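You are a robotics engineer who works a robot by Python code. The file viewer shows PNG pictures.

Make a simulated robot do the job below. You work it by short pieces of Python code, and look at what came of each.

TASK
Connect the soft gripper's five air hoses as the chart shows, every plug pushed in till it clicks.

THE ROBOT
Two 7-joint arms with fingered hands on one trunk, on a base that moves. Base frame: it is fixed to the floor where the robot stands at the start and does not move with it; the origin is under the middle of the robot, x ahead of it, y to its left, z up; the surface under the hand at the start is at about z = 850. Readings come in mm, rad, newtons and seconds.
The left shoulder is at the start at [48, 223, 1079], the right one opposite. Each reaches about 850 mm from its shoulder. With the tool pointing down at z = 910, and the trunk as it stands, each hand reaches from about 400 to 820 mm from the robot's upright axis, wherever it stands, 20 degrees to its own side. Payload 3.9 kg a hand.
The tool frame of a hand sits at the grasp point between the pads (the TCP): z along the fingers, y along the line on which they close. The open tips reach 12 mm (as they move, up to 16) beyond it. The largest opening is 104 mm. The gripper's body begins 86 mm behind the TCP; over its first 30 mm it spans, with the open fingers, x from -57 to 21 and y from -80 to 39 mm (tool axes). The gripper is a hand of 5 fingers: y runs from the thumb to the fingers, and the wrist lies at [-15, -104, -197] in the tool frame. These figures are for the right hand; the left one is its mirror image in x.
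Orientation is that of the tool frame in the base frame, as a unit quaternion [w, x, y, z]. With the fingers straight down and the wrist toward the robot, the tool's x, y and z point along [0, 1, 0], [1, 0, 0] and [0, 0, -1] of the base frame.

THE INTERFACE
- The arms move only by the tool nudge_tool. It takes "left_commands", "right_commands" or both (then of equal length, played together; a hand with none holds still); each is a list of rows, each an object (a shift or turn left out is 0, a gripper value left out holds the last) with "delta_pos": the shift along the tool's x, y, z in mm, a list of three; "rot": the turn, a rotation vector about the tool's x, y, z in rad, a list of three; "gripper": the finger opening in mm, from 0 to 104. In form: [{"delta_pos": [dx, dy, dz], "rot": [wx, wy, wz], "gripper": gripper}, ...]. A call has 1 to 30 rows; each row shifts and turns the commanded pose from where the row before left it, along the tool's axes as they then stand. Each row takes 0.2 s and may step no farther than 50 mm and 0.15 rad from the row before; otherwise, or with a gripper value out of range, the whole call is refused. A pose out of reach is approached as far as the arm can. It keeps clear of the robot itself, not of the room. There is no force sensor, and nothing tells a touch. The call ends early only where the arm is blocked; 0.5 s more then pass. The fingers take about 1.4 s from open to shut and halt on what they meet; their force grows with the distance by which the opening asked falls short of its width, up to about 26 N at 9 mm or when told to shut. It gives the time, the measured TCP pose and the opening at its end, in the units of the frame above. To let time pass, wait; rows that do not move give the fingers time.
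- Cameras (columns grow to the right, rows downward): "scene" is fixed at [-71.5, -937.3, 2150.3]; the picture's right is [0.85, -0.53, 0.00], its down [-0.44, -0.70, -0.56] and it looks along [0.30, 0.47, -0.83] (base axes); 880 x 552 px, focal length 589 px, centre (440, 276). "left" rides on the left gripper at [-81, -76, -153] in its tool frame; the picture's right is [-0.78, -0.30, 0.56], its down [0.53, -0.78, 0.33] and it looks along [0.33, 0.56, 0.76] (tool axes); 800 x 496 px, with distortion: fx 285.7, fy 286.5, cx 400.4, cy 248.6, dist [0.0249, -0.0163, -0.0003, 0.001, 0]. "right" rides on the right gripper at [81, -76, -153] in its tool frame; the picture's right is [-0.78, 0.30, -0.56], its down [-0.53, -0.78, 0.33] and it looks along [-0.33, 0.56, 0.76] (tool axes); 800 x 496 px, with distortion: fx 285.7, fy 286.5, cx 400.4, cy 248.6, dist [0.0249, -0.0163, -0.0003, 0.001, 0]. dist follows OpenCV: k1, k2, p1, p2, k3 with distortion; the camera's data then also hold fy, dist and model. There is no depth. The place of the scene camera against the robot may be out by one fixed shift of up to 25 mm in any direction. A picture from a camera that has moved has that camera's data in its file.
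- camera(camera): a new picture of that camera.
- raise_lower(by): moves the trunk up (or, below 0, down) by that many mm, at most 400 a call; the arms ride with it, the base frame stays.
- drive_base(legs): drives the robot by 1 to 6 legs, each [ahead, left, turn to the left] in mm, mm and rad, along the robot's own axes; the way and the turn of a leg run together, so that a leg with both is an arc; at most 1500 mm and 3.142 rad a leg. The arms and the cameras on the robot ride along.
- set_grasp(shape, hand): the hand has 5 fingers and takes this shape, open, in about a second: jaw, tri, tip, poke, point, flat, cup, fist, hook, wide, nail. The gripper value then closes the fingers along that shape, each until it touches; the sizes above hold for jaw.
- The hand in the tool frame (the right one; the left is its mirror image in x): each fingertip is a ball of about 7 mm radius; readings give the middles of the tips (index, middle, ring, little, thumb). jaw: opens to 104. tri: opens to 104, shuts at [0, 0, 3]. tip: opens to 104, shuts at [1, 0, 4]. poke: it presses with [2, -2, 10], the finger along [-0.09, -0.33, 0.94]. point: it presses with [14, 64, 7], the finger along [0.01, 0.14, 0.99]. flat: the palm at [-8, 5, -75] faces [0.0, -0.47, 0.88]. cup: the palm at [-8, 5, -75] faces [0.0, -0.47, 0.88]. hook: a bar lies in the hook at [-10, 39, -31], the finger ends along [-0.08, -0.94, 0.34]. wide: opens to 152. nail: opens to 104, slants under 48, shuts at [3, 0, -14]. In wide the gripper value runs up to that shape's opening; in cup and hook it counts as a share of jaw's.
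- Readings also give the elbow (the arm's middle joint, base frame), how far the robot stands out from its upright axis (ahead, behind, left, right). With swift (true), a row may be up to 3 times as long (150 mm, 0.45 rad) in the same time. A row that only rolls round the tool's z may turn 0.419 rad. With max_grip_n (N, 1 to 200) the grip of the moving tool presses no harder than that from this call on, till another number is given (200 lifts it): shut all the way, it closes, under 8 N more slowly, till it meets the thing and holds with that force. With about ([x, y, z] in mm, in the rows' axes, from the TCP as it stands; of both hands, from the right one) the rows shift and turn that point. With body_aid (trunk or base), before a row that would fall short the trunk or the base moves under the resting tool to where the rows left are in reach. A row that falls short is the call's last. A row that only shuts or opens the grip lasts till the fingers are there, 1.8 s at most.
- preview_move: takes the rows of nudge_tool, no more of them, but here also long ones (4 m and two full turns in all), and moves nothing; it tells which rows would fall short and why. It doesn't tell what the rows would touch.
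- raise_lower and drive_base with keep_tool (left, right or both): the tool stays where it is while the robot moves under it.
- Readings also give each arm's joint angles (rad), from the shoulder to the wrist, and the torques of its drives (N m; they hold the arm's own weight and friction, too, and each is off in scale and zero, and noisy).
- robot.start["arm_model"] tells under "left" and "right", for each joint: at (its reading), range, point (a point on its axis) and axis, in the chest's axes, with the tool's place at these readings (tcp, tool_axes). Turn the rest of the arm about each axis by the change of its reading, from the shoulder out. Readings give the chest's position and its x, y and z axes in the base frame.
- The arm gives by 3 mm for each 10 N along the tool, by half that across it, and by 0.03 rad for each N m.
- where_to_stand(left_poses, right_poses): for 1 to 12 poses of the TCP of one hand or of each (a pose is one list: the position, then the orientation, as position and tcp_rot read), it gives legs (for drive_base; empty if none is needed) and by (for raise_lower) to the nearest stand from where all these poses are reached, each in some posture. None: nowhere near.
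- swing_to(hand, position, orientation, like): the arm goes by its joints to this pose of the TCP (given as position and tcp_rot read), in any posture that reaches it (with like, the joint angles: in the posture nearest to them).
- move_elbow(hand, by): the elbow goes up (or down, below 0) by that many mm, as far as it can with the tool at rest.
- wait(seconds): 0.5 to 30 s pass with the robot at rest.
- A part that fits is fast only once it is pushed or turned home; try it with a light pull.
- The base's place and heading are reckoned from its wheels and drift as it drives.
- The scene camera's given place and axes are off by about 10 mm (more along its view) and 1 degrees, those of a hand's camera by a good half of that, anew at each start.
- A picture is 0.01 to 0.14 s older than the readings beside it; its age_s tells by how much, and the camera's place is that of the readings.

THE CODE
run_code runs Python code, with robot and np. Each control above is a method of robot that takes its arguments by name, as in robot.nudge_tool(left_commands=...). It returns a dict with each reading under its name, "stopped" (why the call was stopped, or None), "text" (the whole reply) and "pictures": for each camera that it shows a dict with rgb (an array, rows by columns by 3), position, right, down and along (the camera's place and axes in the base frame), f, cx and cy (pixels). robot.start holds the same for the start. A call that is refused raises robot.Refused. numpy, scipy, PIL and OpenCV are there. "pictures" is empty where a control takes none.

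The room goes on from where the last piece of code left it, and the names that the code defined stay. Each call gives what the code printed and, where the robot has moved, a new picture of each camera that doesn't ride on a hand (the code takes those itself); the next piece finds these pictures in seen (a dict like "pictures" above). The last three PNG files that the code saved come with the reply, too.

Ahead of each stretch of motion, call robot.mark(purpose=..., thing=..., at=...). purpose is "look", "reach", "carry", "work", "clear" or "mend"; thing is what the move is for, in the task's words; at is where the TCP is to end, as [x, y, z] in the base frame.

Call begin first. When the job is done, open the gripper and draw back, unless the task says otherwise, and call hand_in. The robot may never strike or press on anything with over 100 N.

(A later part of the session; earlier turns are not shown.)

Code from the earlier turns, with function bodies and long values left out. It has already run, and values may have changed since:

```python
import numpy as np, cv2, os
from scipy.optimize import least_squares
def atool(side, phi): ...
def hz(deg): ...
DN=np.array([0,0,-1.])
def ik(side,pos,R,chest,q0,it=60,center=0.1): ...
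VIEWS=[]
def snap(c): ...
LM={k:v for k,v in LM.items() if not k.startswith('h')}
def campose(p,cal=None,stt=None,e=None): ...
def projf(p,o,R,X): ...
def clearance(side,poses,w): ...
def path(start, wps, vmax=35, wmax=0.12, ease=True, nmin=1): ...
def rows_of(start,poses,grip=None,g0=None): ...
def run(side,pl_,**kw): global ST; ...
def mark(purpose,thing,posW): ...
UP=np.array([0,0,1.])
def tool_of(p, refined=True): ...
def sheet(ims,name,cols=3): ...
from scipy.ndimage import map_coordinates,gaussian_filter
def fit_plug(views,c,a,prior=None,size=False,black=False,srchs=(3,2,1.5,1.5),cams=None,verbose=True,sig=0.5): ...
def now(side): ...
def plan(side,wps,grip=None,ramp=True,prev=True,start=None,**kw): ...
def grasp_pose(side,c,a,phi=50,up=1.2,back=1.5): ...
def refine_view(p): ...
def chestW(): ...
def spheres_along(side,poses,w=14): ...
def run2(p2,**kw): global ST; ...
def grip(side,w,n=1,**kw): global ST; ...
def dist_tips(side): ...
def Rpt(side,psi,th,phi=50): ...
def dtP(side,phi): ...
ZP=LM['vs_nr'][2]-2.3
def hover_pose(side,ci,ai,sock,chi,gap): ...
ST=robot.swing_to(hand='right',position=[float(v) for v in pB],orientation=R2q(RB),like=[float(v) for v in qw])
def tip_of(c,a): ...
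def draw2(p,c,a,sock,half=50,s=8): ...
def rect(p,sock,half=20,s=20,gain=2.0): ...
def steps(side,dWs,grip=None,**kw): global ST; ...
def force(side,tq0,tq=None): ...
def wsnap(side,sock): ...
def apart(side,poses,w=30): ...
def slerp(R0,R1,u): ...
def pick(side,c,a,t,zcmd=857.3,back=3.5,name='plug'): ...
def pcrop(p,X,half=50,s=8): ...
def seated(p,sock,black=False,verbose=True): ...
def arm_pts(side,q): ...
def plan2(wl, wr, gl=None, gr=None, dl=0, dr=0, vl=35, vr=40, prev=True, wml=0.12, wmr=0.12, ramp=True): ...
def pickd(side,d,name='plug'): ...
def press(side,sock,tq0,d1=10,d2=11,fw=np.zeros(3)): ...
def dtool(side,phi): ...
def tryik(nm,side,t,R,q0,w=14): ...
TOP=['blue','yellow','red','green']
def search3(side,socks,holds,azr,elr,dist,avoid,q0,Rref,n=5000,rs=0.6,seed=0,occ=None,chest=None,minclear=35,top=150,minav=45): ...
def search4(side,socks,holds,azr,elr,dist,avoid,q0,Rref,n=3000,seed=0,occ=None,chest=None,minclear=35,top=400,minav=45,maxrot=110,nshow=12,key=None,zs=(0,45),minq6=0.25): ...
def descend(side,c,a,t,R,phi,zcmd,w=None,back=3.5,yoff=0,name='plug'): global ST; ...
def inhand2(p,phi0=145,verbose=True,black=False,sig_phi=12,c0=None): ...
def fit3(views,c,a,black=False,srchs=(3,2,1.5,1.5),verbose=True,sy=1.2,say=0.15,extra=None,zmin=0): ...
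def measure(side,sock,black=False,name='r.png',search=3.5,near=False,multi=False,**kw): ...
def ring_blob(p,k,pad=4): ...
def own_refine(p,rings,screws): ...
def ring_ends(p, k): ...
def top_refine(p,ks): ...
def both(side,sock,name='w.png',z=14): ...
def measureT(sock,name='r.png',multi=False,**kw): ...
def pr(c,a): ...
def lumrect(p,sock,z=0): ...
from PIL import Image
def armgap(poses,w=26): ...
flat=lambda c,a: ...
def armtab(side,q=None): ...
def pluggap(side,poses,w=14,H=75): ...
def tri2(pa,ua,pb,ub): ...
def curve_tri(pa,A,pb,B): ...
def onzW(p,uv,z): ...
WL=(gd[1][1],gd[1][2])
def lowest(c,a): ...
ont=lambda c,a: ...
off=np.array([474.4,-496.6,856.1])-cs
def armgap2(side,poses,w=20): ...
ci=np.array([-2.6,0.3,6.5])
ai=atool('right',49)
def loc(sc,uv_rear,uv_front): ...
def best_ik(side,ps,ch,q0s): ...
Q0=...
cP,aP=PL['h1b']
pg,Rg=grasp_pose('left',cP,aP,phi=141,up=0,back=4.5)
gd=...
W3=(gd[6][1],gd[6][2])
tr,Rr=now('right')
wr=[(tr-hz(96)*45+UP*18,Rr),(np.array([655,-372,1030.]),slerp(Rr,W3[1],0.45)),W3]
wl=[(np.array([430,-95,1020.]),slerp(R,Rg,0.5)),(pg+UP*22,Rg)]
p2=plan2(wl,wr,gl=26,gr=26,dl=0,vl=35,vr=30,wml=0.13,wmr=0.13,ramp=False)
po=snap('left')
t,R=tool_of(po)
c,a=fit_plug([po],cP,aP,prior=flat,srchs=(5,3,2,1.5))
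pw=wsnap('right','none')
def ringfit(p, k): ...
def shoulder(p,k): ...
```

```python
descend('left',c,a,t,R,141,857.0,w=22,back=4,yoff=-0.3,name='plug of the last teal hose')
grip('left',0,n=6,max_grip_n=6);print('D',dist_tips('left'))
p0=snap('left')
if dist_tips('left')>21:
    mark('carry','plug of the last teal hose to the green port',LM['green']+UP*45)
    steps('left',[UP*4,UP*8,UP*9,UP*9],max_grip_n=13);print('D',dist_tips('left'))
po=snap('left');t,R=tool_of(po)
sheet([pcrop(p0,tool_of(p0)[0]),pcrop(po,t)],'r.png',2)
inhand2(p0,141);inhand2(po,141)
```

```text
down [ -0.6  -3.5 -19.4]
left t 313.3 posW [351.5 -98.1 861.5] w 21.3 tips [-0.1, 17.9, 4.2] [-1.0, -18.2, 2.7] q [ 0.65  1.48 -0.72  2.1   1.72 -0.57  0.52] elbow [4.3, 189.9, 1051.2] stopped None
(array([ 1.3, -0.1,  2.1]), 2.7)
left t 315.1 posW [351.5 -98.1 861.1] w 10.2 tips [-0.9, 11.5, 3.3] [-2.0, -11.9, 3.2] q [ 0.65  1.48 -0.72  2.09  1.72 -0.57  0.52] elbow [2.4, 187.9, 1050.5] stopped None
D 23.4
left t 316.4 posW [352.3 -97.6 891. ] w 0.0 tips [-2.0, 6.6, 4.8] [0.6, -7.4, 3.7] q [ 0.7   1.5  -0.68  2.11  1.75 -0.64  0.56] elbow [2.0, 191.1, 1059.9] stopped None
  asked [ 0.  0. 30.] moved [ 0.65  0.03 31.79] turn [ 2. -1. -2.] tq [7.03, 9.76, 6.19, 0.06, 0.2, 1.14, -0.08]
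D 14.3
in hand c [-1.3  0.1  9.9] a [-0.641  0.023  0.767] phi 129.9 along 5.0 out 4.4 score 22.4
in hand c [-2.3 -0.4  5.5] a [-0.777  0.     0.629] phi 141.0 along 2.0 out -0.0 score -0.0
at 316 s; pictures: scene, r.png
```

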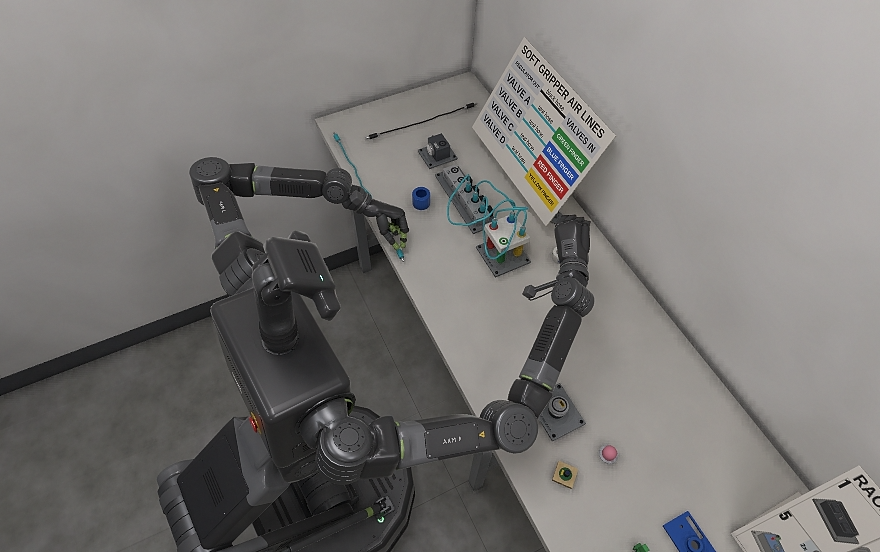

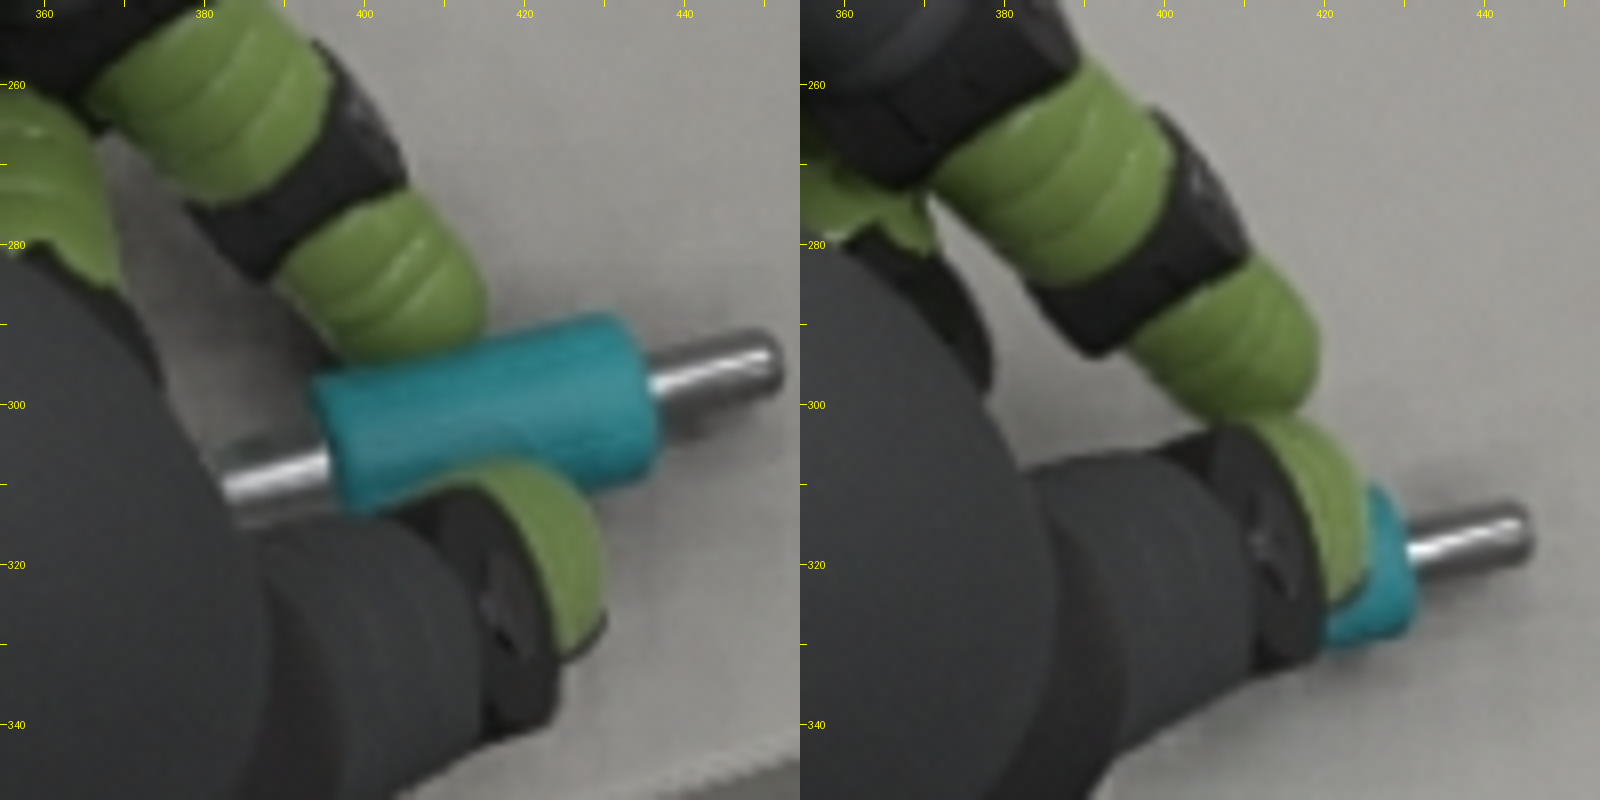

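```python
for P,psi in[((420,-300),-70),((440,-330),-70),((455,-360),-70),((470,-390),-70),((480,-420),-70),((455,-360),-60),((470,-390),-60),((500,-420),-60)]:
    c_=np.array([*P,ZP]);ps=grasp_pose('right',c_,hz(psi),phi=50,up=0,back=4);q,e,m,pts=best_ik('right',ps,chestW(),Q0['right'])
    psl=grasp_pose('left',c_,hz(psi),phi=141,up=0,back=4);ql,el,ml,ptl=ik('left',*psl,chestW(),[0.9,0.6,-0.8,1.9,1.0,-1.0,1.0])
    print(P,psi,'R',round(e,1),round(m,2),q.round(1),clearance('right',[ps],30),'| L',round(el,1),round(ml,2),ql.round(1),ptl[3].round(),armtab('left',ql),armgap2('left',[psl]))
```

```text
(420, -300) -70 R 0.0 0.16 [ 1.8 -0.2 -1.9  1.5  0.9 -1.8  1.1] {'table': (-0.7, 0, 1)} | L 0.0 0.31 [ 0.8  0.6 -0.9  2.2  0.4 -1.4  1.7] [158.  50. 880.] {} (189, 0)
(440, -330) -70 R 0.0 0.25 [ 1.8 -0.2 -2.   1.5  0.9 -1.8  1.1] {'table': (-0.7, 0, 1)} | L 0.0 0.41 [ 0.9  0.5 -0.9  2.1  0.4 -1.4  1.7] [180.  20. 878.] {'table': 126} (154, 0)
(455, -360) -70 R 0.0 0.29 [ 1.8 -0.1 -2.   1.6  0.8 -1.7  1.1] {'table': (-0.7, 0, 1)} | L 0.0 0.5 [ 0.9  0.4 -0.9  2.   0.3 -1.4  1.7] [198.  -9. 879.] {'table': 113} (123, 0)
(470, -390) -70 R 0.0 0.32 [ 1.8  0.  -2.   1.6  0.8 -1.7  1. ] {'table': (-0.7, 0, 1)} | L 0.0 0.61 [ 1.   0.3 -1.   1.9  0.3 -1.4  1.7] [214. -36. 882.] {'table': 102} (93, 0)
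(480, -420) -70 R 0.0 0.34 [ 1.8  0.1 -2.   1.7  0.7 -1.7  1. ] {'table': (-0.7, 0, 1)} | L 0.0 0.63 [ 1.   0.3 -1.   1.8  0.3 -1.4  1.7] [227. -62. 889.] {'table': 96} (70, 0)
(455, -360) -60 R 0.0 0.35 [ 1.8  0.  -2.   1.7  0.7 -1.7  1. ] {'table': (-0.7, 0, 1)} | L 0.0 0.44 [ 0.9  0.3 -0.9  2.   0.2 -1.6  1.8] [198. -38. 863.] {'table': 109} (113, 0)
(470, -390) -60 R 0.0 0.38 [ 1.8  0.1 -1.9  1.8  0.7 -1.6  0.9] {'table': (-0.7, 0, 1)} | L 0.0 0.46 [ 1.   0.2 -1.   1.9  0.2 -1.6  1.8] [212. -65. 869.] {'table': 99} (85, 0)
(500, -420) -60 R 0.0 0.43 [ 1.8  0.2 -1.9  1.7  0.6 -1.6  0.8] {'table': (-0.7, 0, 1)} | L 0.0 0.52 [ 1.   0.2 -1.   1.7  0.2 -1.5  1.8] [231. -91. 887.] {'table': 90} (46, 0)
at 316 s; pictures: none, as the robot has not moved
```

```python
mark('mend','plug of the last teal hose',np.array([352,-98,861]))
steps('left',[DN*3,DN*4,DN*3],grip=[12,24,26],max_grip_n=5)
po=snap('left');t,R=tool_of(po)
c,a=fit_plug([po],c,a,prior=flat,srchs=(5,3,2,1.5))
sheet([draw2(po,c,a,c)],'r.png')
```

```text
left t 317.6 posW [351.1 -99.1 880.1] w 22.8 tips [-0.4, 19.1, 3.6] [1.0, -21.2, 2.7] q [ 0.68  1.5  -0.69  2.11  1.74 -0.61  0.55] elbow [2.4, 188.7, 1057.1] stopped None
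  asked [  0.   0. -10.] moved [ -0.82  -0.88 -11.12] turn [-3.  0.  1.] tq [7.54, 9.44, 6.31, 0.54, 0.06, 0.97, 0.0]
plug [ 353.53 -108.34  856.08] [ 0.16  -0.987 -0.001] az -80.8 n [13] rms 1.36 sd [0.24 0.33 0.31 0.52 0.39]
at 318 s; pictures: scene, r.png
```

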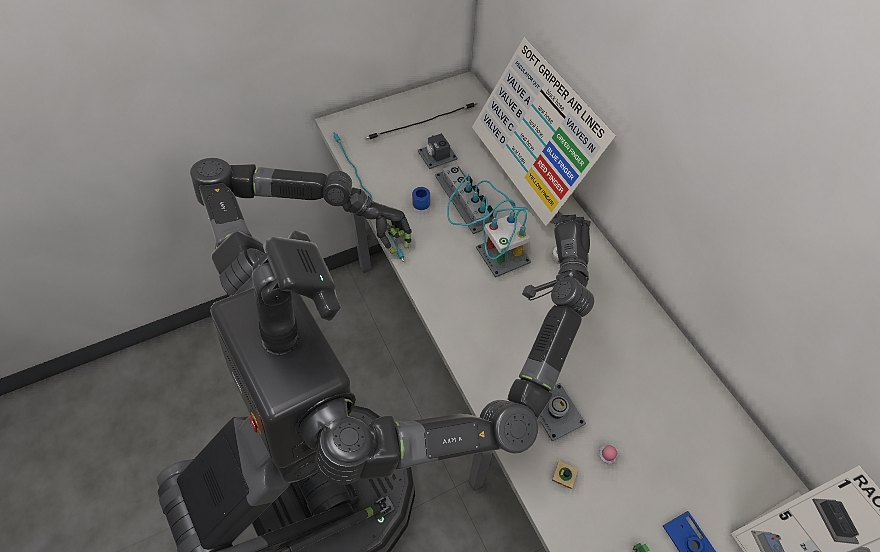

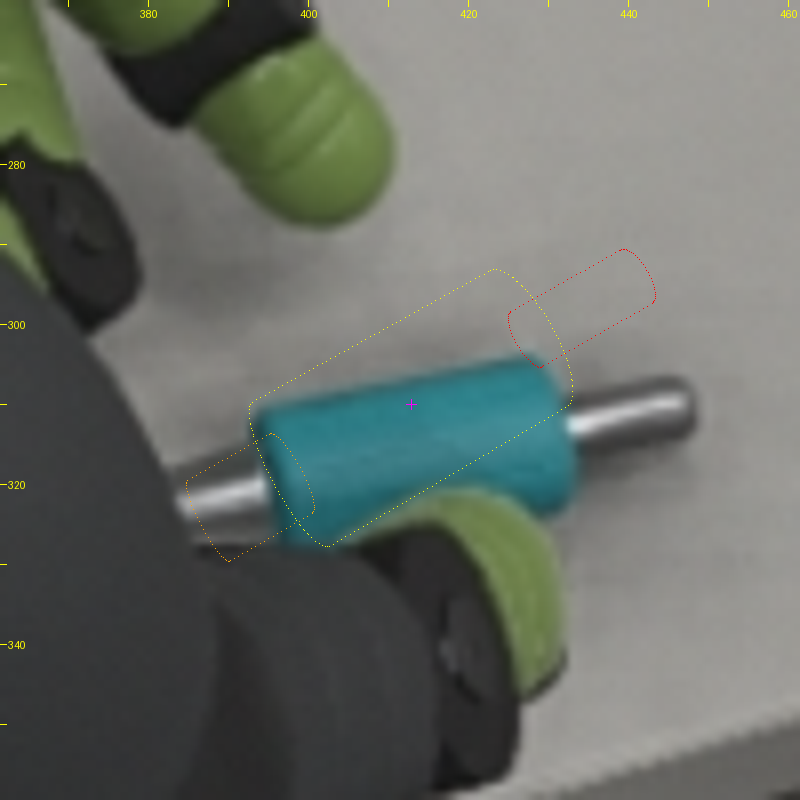

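```python
c0,a0=loc(po,(394,319.7),(431,313.3));c,a=fit_plug([po],c0,a0,prior=flat,srchs=(3,2,1.5))
im1=draw2(po,c,a,c)
if len(po['edges'])>25:
    descend('left',c,a,t,R,141,855.8,w=22,back=3.5,yoff=-0.3,name='plug of the last teal hose')
    grip('left',0,n=6,max_grip_n=5);print('D',dist_tips('left'))
p0=snap('left');sheet([im1,pcrop(p0,tool_of(p0)[0])],'r.png',2)
```

```text
plug [ 348.78 -106.27  855.92] [-0.169 -0.986  0.   ] az -99.7 n [32] rms 1.2 sd [0.19 0.19 0.41 0.36 0.34] 
down [ -1.8  -0.7 -23.7]
left t 319.1 posW [350.5 -98.7 861.2] w 21.9 tips [-0.7, 17.1, 3.6] [-1.6, -19.2, 3.1] q [ 0.65  1.46 -0.7   2.06  1.82 -0.62  0.38] elbow [4.6, 187.0, 1045.2] stopped None
(array([-0.3, -0.2,  8. ]), 7.9)
left t 320.7 posW [351.3 -98.4 860.7] w 7.2 tips [-1.9, 11.7, 3.4] [-2.4, -13.0, 4.2] q [ 0.64  1.46 -0.7   2.05  1.82 -0.61  0.38] elbow [4.6, 187.0, 1045.2] stopped None
D 24.7
at 321 s; pictures: scene, r.png
```

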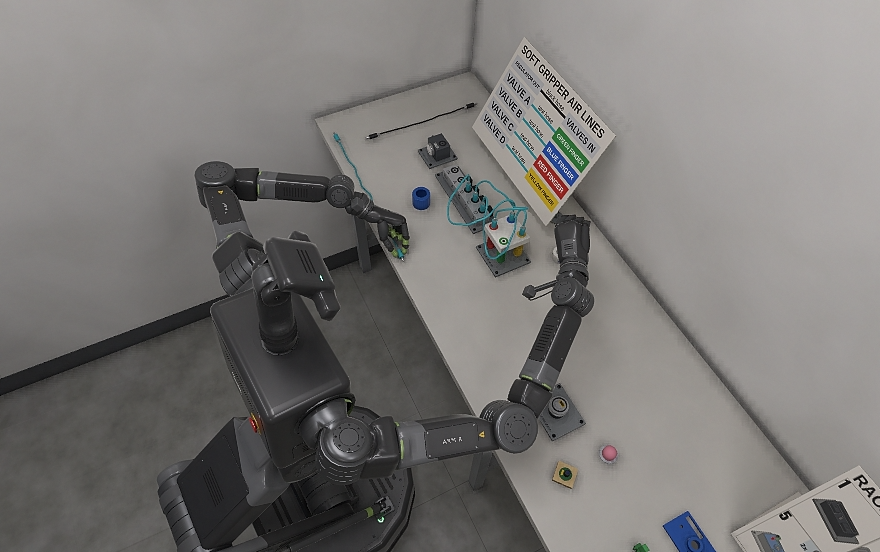

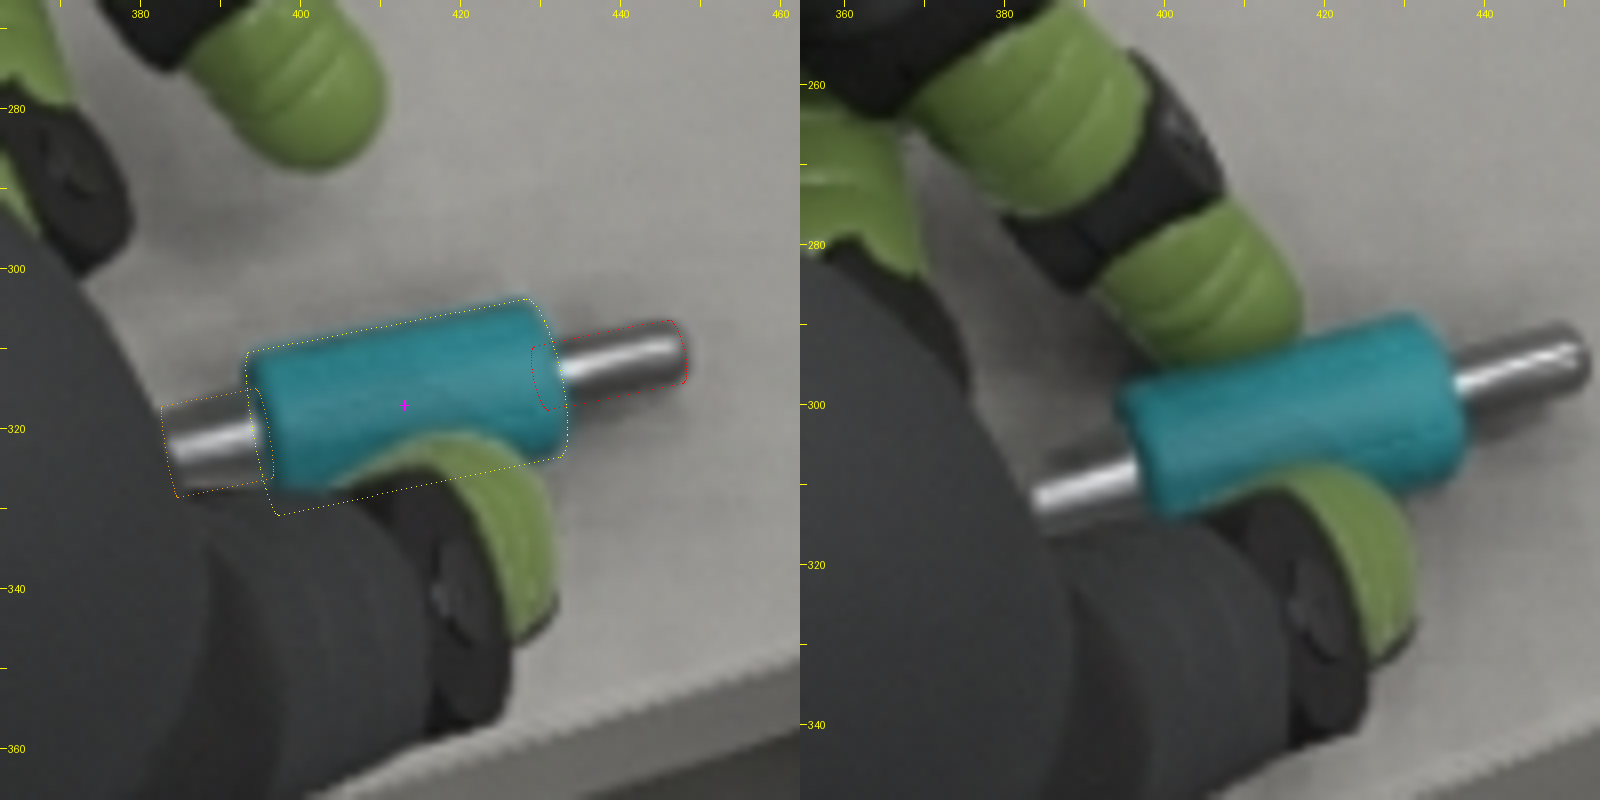

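```python
t,R=now('left')
wp=[(t+np.array([0,-6,15.]),R),(np.array([366,-165,879.]),Rpt('left',-86,0,141)),(np.array([408,-262,879.]),Rpt('left',-72,0,141)),(np.array([444,-335,873.]),Rpt('left',-69,0,141)),(np.array([446,-340,867.]),Rpt('left',-69,0,141))]
pl_=plan('left',wp,vmax=24,wmax=0.08);print(armgap2('left',pl_[1]))
mark('carry','plug of the last teal hose into the right hand\'s reach',np.array([446,-340,862]))
tq0=ST['left_joint torques']
run('left',pl_);print('D',dist_tips('left'))
po=snap('left');t,R=tool_of(po)
sheet([pcrop(po,t)],'r.png')
```

```text
left 14 rows; clearance {'table': (7.3, 13, 1)}
every row is in reach
(137, 13)
left t 324.0 posW [ 444.7 -343.8  863.6] w 5.5 tips [-0.3, 9.8, 5.2] [-1.4, -11.8, 3.2] q [ 0.98  0.48 -0.98  2.07  0.38 -1.41  1.76] elbow [202.0, 3.0, 889.9] stopped None
  err [-1.3 -3.8 -3.4] [ 3.  4. -5.]
D 21.7
at 324 s; pictures: scene, r.png
```

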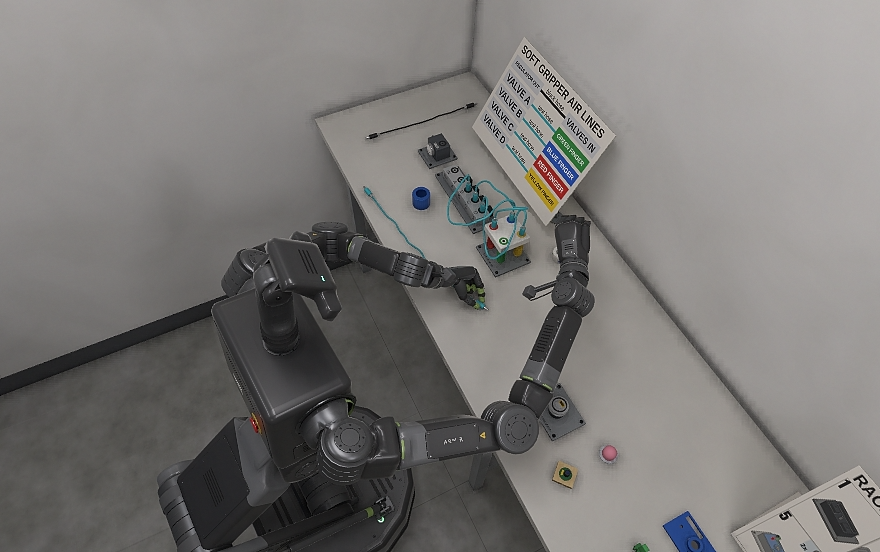

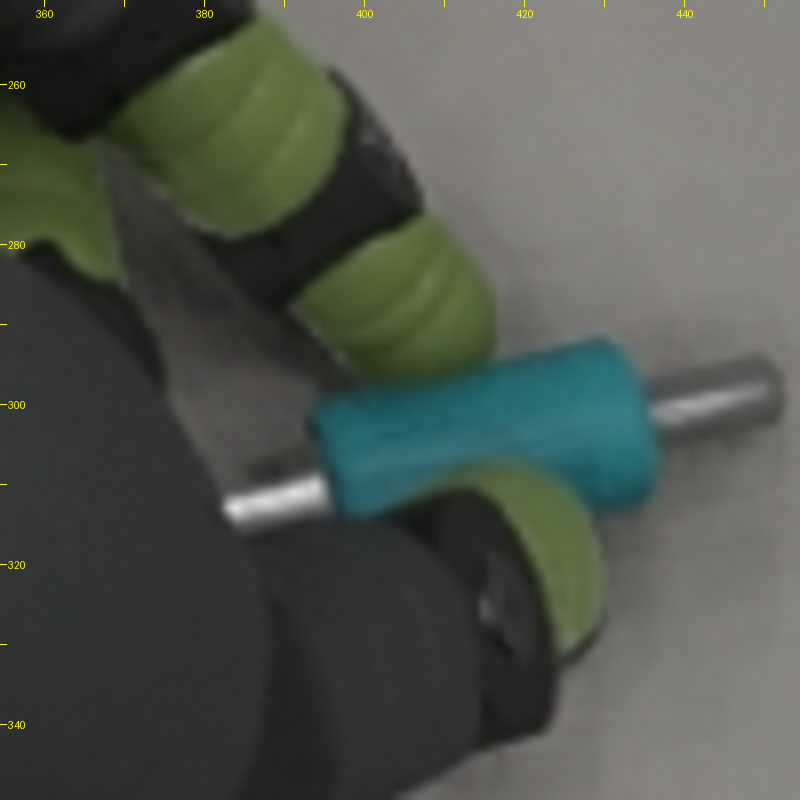

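```python
cP,aP=fit_plug([po],t+R@np.array([-3,-1.5,8.]),hz(-72),prior=lambda c,a:[(c[2]-ZP-0.3)/0.6,a[2]/0.03],srchs=(3,2,1.5))
pg,Rg=grasp_pose('right',cP,aP,phi=50,up=0,back=4.5)
ph,Rh=hover_pose('right',np.array([-2.4,0,5.5]),atool('right',47),'green',95,15)
CP=[(np.array([478,-372,925.]),Rpt('right',-73,22)),(np.array([515,-368,985.]),Rpt('right',-78,58)),(np.array([548,-325,1008.]),Rpt('right',-83,85)),(ph,Rh)]
pp=[(pg,Rg)]+path((pg+UP*30,Rg),CP,vmax=28,wmax=0.1)
q_=best_ik('right',pp[0],chestW(),Q0['right'])[0];E=[]
for i,ps in enumerate(pp):
    q_,e,m,pts=ik('right',*ps,chestW(),q_,center=0.03);E.append(np.linspace(pts[3],pts[5],6))
    if i%4==0: print(i,q_.round(2),round(e,1),round(m,2),pts[3].round(),pts[5].round())
print(len(pp),clearance('right',pp,14),pluggap('right',pp),pluggap('right',[hover_pose('right',ci,ai,'green',95,-12)]))
E=np.concatenate(E);AV=spheres_along('right',pp,20)
hosez=np.array([[564,-221,1040],[590,-240,1080],[620,-200,1040],[612,-100,970],[560,-150,990],[530,-200,1030],[510,-100,960],[600,-10,990]],float)
avoid=(np.r_[AV[0],E,hosez],np.r_[AV[1],[50]*len(E),[25]*len(hosez)])
holds=[[hover_pose('right',ci,ai,'green',95,g) for g in(2,10)]]
gd=search4('left',['green'],holds,(135,175),(14,34),(190,300),avoid,[1.37,0.9,-0.93,2.06,0.27,-1.31,0.56],WL[1],n=3000,occ=['red'],minav=35,seed=2,zs=(0,35),key=lambda o:o[0]+o[8]*0.002-o[10]*0.002+max(0,o[1][0]-535)*0.004-o[7]*0.003,nshow=10)
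```

```text
plug [ 447.78 -349.57  855.14] [ 0.114 -0.993  0.005] az -83.4 n [20] rms 1.37 sd [0.71 0.21 1.51 0.55 0.42] 
0 [ 1.84 -0.2  -2.    1.37  0.99 -1.82  1.15] 0.0 0.19 [ 288. -490. 1113.] [ 327. -214.  996.]
4 [ 1.99  0.11 -1.88  1.62  1.05 -1.56  1.1 ] 0.0 0.44 [ 289. -590. 1166.] [ 347. -302. 1089.]
8 [ 1.93  0.32 -1.65  1.61  1.13 -1.38  1.03] 0.0 0.63 [ 282. -659. 1150.] [ 387. -374. 1150.]
12 [ 1.84  0.44 -1.45  1.52  1.26 -1.22  1.01] 0.0 0.78 [ 276. -695. 1122.] [ 426. -439. 1179.]
16 [ 1.69  0.43 -1.27  1.41  1.32 -1.04  1.08] 0.0 0.83 [ 280. -693. 1081.] [ 457. -463. 1165.]
20 {'table': (-1.7, 0, 1), 'stand': (35.6, 19, 1)} {'yellow': (26, 13), 'red': (40, 40)} {'yellow': (11, 13), 'red': (37, 40)}
0 t [ 526.  -77. 1118.] z [ 0.93  0.13 -0.35] mm/px 0.65 el 22 az 140 d 296 [ 348.  -97. 1073.] clr 190 los 13 av 41 q [ 1.3  1.2 -0.9  2.   0.4 -0.5  0.3] [  93.  171. 1039.] rot 33
1 t [ 535.  -88. 1080.] z [ 0.78 -0.13 -0.62] mm/px 0.68 el 29 az 142 d 294 [ 355. -116. 1104.] clr 151 los 11 av 36 q [ 1.2  1.1 -0.8  2.   0.6 -0.6  0.6] [ 107.  161. 1015.] rot 30
2 t [ 553.  -74. 1057.] z [ 0.6   0.12 -0.79] mm/px 0.63 el 33 az 139 d 274 [ 385. -125. 1112.] clr 152 los 10 av 40 q [ 1.4  1.  -0.9  1.8  0.9 -1.   0.2] [ 152.  140. 1038.] rot 21
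3 t [ 555.  -73. 1065.] z [ 0.65  0.06 -0.75] mm/px 0.62 el 33 az 138 d 278 [ 384. -119. 1112.] clr 157 los 10 av 44 q [ 1.4  1.  -0.9  1.9  0.8 -0.9  0.3] [ 142.  145. 1032.] rot 21
4 t [ 539.  -88. 1080.] z [ 0.79 -0.15 -0.6 ] mm/px 0.67 el 28 az 141 d 291 [ 359. -116. 1101.] clr 150 los 11 av 35 q [ 1.2  1.1 -0.8  2.   0.6 -0.6  0.7] [ 107.  160. 1011.] rot 32
5 t [ 537.  -95. 1071.] z [ 0.76 -0.26 -0.6 ] mm/px 0.67 el 31 az 143 d 291 [ 360. -125. 1112.] clr 135 los 10 av 35 q [ 1.1  1.1 -0.7  2.   0.5 -0.6  1. ] [110. 153. 990.] rot 41
6 t [ 541.  -68. 1044.] z [ 0.72  0.03 -0.69] mm/px 0.67 el 23 az 139 d 282 [ 364. -104. 1075.] clr 141 los 13 av 36 q [ 1.3  1.1 -0.9  1.9  0.7 -0.7  0.4] [ 109.  162. 1026.] rot 23
7 t [ 534. -163. 1157.] z [ 0.92 -0.17 -0.35] mm/px 0.67 el 31 az 143 d 291 [ 360. -125. 1112.] clr 184 los 10 av 37 q [ 1.7  1.1 -1.2  1.9  1.1 -0.3 -0.2] [ 135.  153. 1077.] rot 49
8 t [ 518. -246. 1138.] z [ 0.77 -0.61 -0.19] mm/px 0.57 el 26 az 135 d 242 [ 404. -120. 1067.] clr 158 los 13 av 44 q [ 1.9  0.9 -1.6  1.6  0.2  0.6  0.5] [ 172.  126. 1113.] rot 83
9 t [ 531. -113. 1135.] z [ 0.95  0.06 -0.31] mm/px 0.67 el 25 az 140 d 290 [ 355. -107. 1083.] clr 187 los 12 av 37 q [ 1.4  1.2 -1.   2.   0.6 -0.4  0.1] [ 114.  163. 1051.] rot 41
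229
at 324 s; pictures: none, as the robot has not moved
```

```python
WL2=(gd[0][1],gd[0][2])
mark('clear','plug of the last teal hose',WL2[0])
steps('left',[DN*1.5,UP*0,UP*0,UP*8,UP*14],grip=[4,16,26,26,26])
po=snap('left');t,R=tool_of(po)
best=[]
for az in(-66,-74,-82):
    c,a=fit_plug([po],np.array([cP[0],cP[1],ZP]),hz(az),prior=flat,srchs=(4,3,2,1.5));best.append((len(po['edges']),c,a))
n,cP,aP=max(best,key=lambda b:b[0])
sheet([draw2(po,cP,aP,cP)],'r.png')
pg,Rg=grasp_pose('right',cP,aP,phi=50,up=0,back=4.5)
t,R=now('left');tr,Rr=now('right')
wl=[(np.array([440,-270,990.]),slerp(R,WL2[1],0.3)),(np.array([470,-150,1080.]),slerp(R,WL2[1],0.7)),WL2]
wr=[(np.array([600,-420,1020.]),slerp(Rr,Rg,0.35)),(np.array([500,-400,950.]),slerp(Rr,Rg,0.8)),(pg+UP*22,Rg)]
p2=plan2(wl,wr,gl=24,gr=28,dr=4,vl=38,vr=35,wml=0.135,wmr=0.135,ramp=False)
print(pluggap('right',p2[3],w=26),pluggap('left',p2[2],w=26))
```

```text
left t 327.0 posW [ 445.  -340.2  882. ] w 25.0 tips [-1.2, 19.8, 4.2] [-0.6, -21.2, 2.8] q [ 1.01  0.48 -0.95  2.08  0.42 -1.46  1.75] elbow [210.5, 1.1, 898.4] stopped None
  asked [ 0.   0.  20.5] moved [ 0.29  1.97 17.6 ] turn [ 2.  4. -2.] tq [12.93, 0.66, 5.33, 2.52, -0.65, 0.88, -0.09]
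plug [ 448.19 -347.4   856.19] [ 0.481 -0.877 -0.002] az -61.3 n [15] rms 1.05 sd [0.31 0.22 0.3  0.87 0.55] 
plug [ 445.05 -348.85  856.03] [ 0.15  -0.989  0.011] az -81.3 n [17] rms 1.29 sd [0.22 0.19 0.33 0.47 0.36] 
plug [ 445.4  -348.93  856.05] [ 0.074 -0.997  0.018] az -85.8 n [15] rms 1.37 sd [0.26 0.19 0.32 0.63 0.45] 
18 rows; L {'table': (32.9, 0, 1)} R {'table': (21.2, 17, 1)} hands apart 38 at 17
every row is in reach
{} {}
at 327 s; pictures: scene, r.png
```

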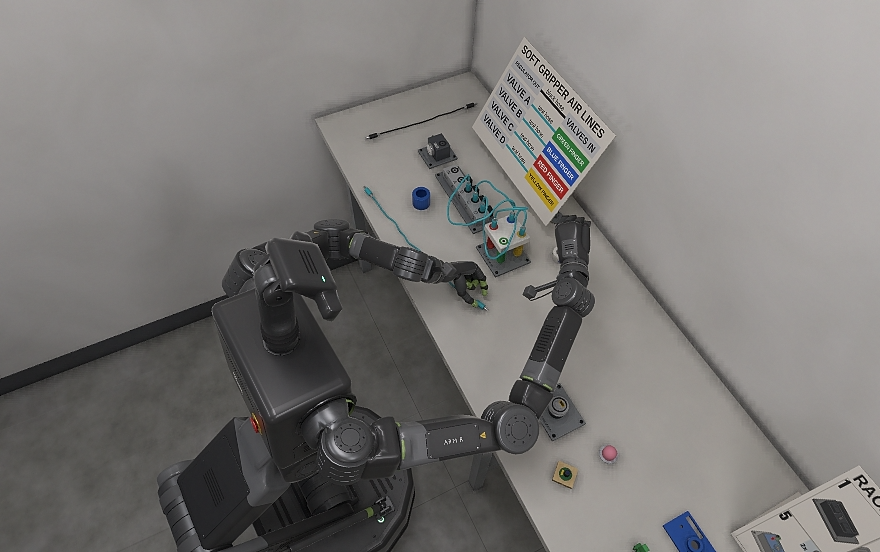

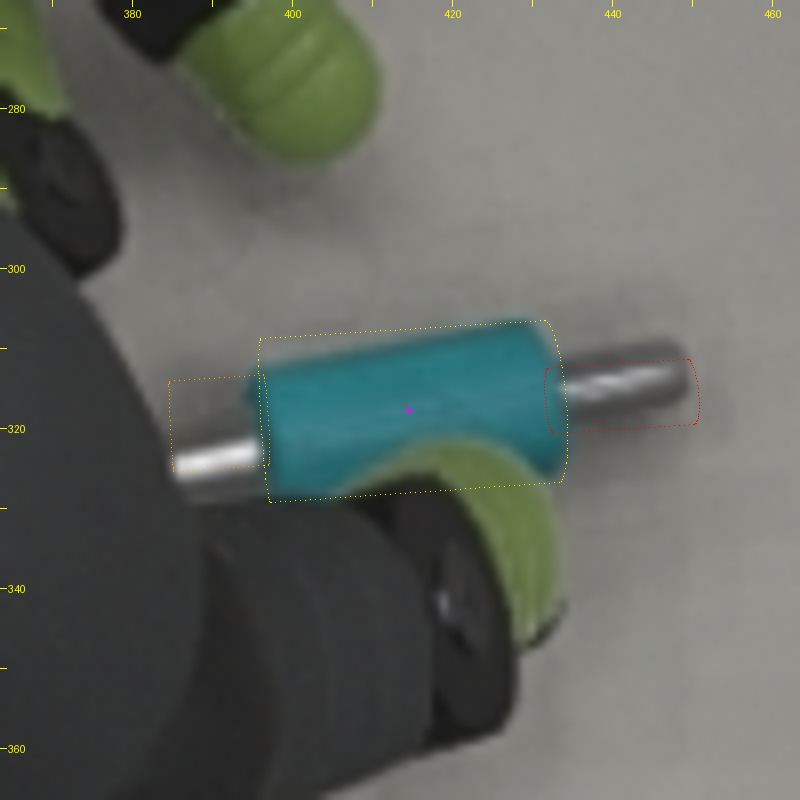

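```python
c0,a0=loc(po,(395,321.8),(432,315.7));cP,aP=fit_plug([po],c0,a0,prior=flat,srchs=(2,1.5,1.2));im1=draw2(po,cP,aP,cP)
pg,Rg=grasp_pose('right',cP,aP,phi=50,up=0,back=4.5)
wr=[(np.array([600,-420,1020.]),slerp(Rr,Rg,0.35)),(np.array([500,-400,950.]),slerp(Rr,Rg,0.8)),(pg+UP*16,Rg)]
p2=plan2(wl,wr,gl=24,gr=28,dr=4,vl=38,vr=35,wml=0.135,wmr=0.135,ramp=False)
if len(po['edges'])>25:
    mark('reach','plug of the last teal hose',pg+UP*16)
    run2(p2)
    po=snap('right');t,R=tool_of(po);sc=snap('scene')
    c,a=fit_plug([po],cP,aP,prior=lambda c_,a_:[(c_-cP)@aP/1.0,(c_[2]-ZP)/1.5,a_[2]/0.02,np.cross(a_,aP)[2]/0.03],srchs=(4,3,2,1.5))
    sheet([im1,draw2(po,c,a,c)],'r.png')
    pw=wsnap('left','none');Image.fromarray(pw['rgb']).resize((1600,992),Image.LANCZOS).save('a.png')
```

```text
plug [ 443.6  -348.39  855.97] [ 0.285 -0.959  0.   ] az -73.4 n [29] rms 1.01 sd [0.2  0.16 0.37 0.4  0.3 ] 
18 rows; L {'table': (32.9, 0, 1)} R {'table': (15.1, 17, 1)} hands apart 60 at 17
every row is in reach
left t 332.0 posW [ 524.1  -75.7 1118.1] w 24.5 tips [-1.2, 19.8, 4.2] [0.0, -20.7, 2.9] q [ 1.43  1.23 -1.04  2.06  0.37 -0.5   0.38] elbow [94.5, 165.9, 1054.4] stopped None
  err [-1.5 -0.6  3.2] [3. 5. 3.]
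right t 332.0 posW [ 438.8 -341.8  876.9] w 29.9 tips [-0.4, 21.5, 3.9] [0.0, -22.2, 3.4] q [ 1.57 -0.04 -1.61  1.57  0.49 -2.02  0.81] elbow [294.2, -548.1, 1030.5] stopped None
  err [-0.9  0.7  3.8] [ 1. -1.  4.]
plug [ 447.62 -351.35  856.04] [ 0.28  -0.96   0.012] az -73.7 n [37] rms 0.9 sd [1.46 2.03 0.64 0.54 0.23] 
  view 240 n 1 res [0.1] e [-0.1  1.   0.8] [ 0.5   0.36 -0.37]
at 332 s; pictures: scene, r.png, a.png
```

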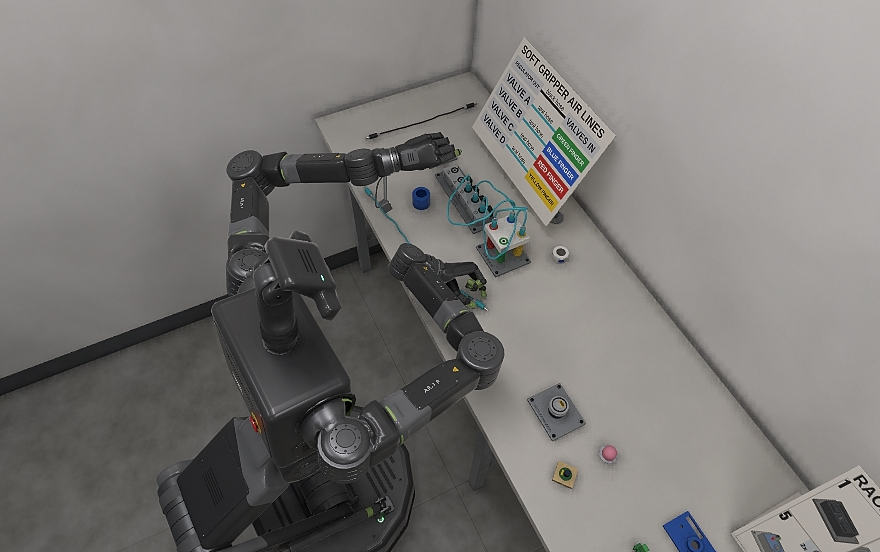

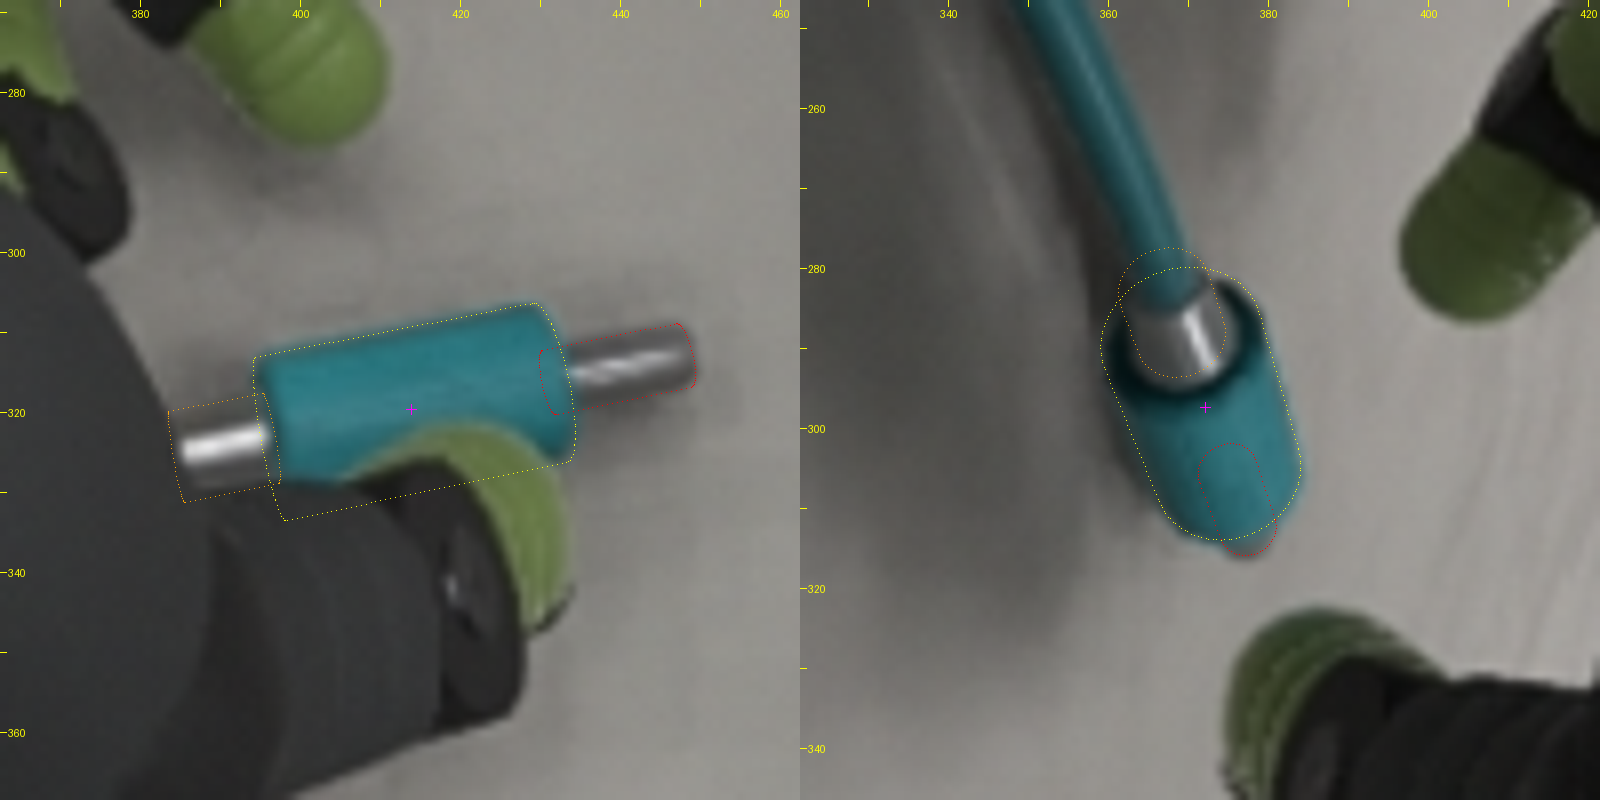

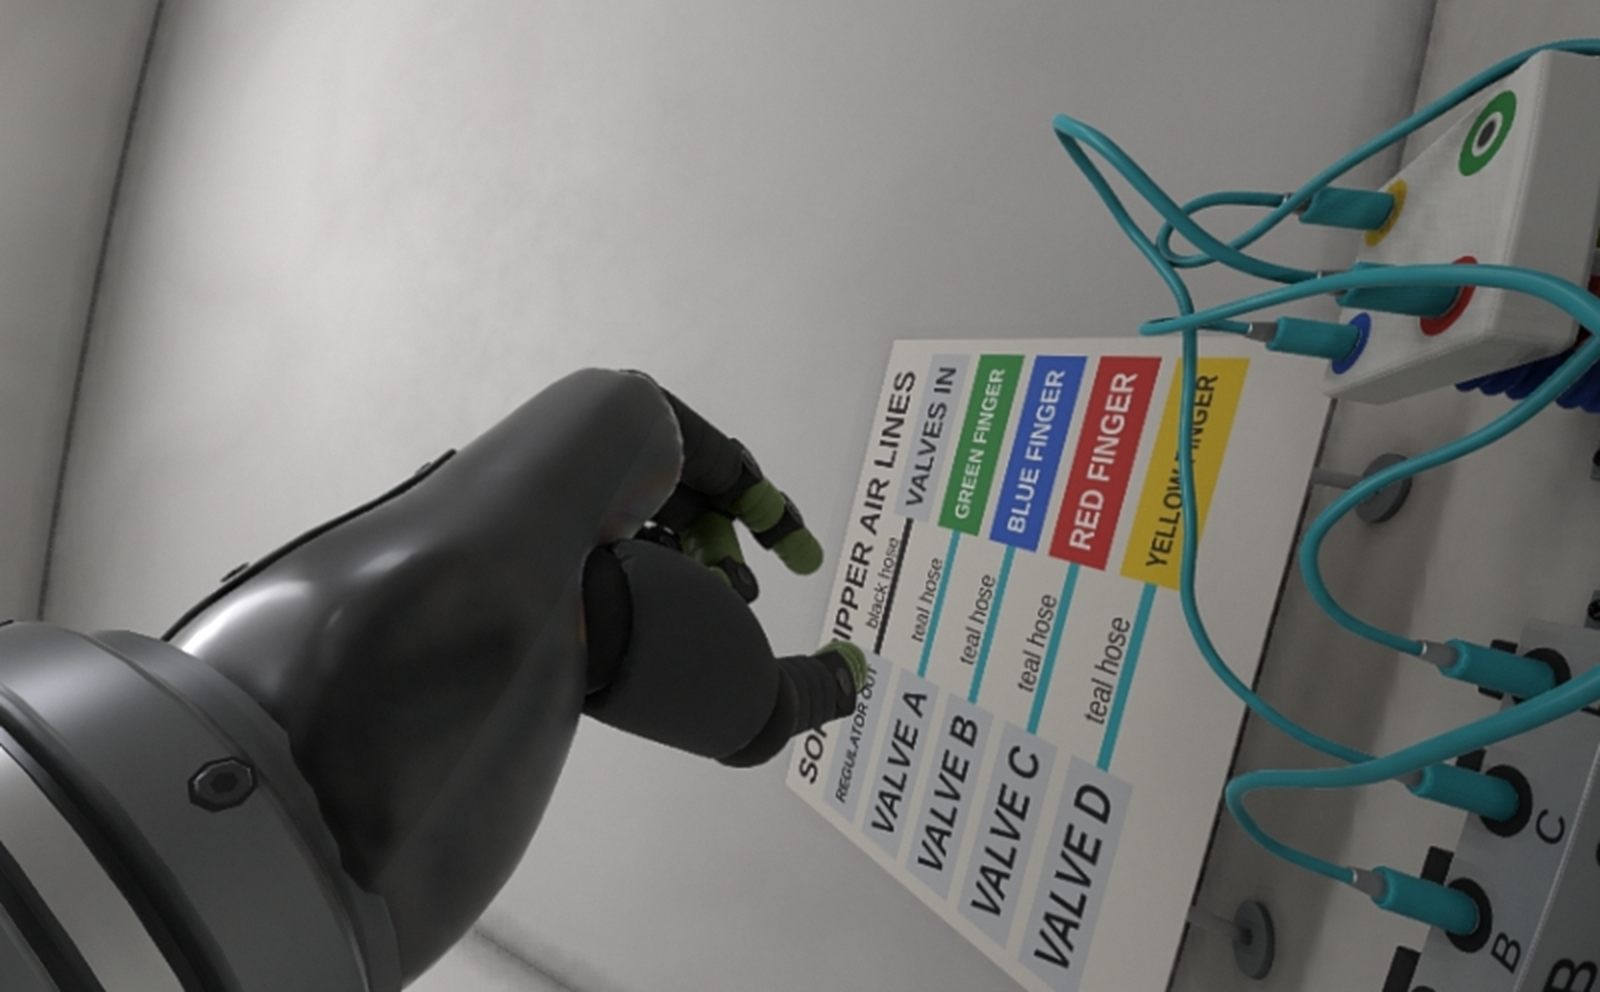

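```python
c=np.array([444.3,-348.2,ZP]);a=aP
pg,Rg=grasp_pose('right',c,a,phi=50,up=0,back=4.5);pg[2]=856.8
print(robot.preview_move(right_commands=rows_of((t,R),[(t+(pg-t)*u,slerp(R,Rg,u)) for u in(0.5,1)]))['text'][:300])
descend('right',c,a,t,R,50,856.8,w=24,back=4.5,name='plug of the last teal hose')
p0=snap('right');sc=snap('scene');t,R=tool_of(p0)
sheet([draw2(p0,c,a,c),draw2(sc,c-off*[1,1,0],a,c,half=25,s=16)],'r.png')
```

```text
every row is in reach
right fingertips at the last pose, as now bent (base frame): [[465.0, -345.0, 853.0], [431.0, -320.0, 893.0], [430.0, -325.0, 910.0], [428.0, -327.0, 923.0], [423.0, -356.0, 854.0]]
down [  1.6  -0.5 -21.4]
right t 333.5 posW [ 442.7 -341.3  858.9] w 22.5 tips [0.3, 17.9, 3.9] [-0.6, -20.3, 2.9] q [ 1.54 -0.05 -1.66  1.54  0.48 -1.98  0.84] elbow [295.6, -546.8, 1026.3] stopped None
(array([-0.8, -2.5,  9.6]), 8.9)
at 334 s; pictures: scene, r.png
```

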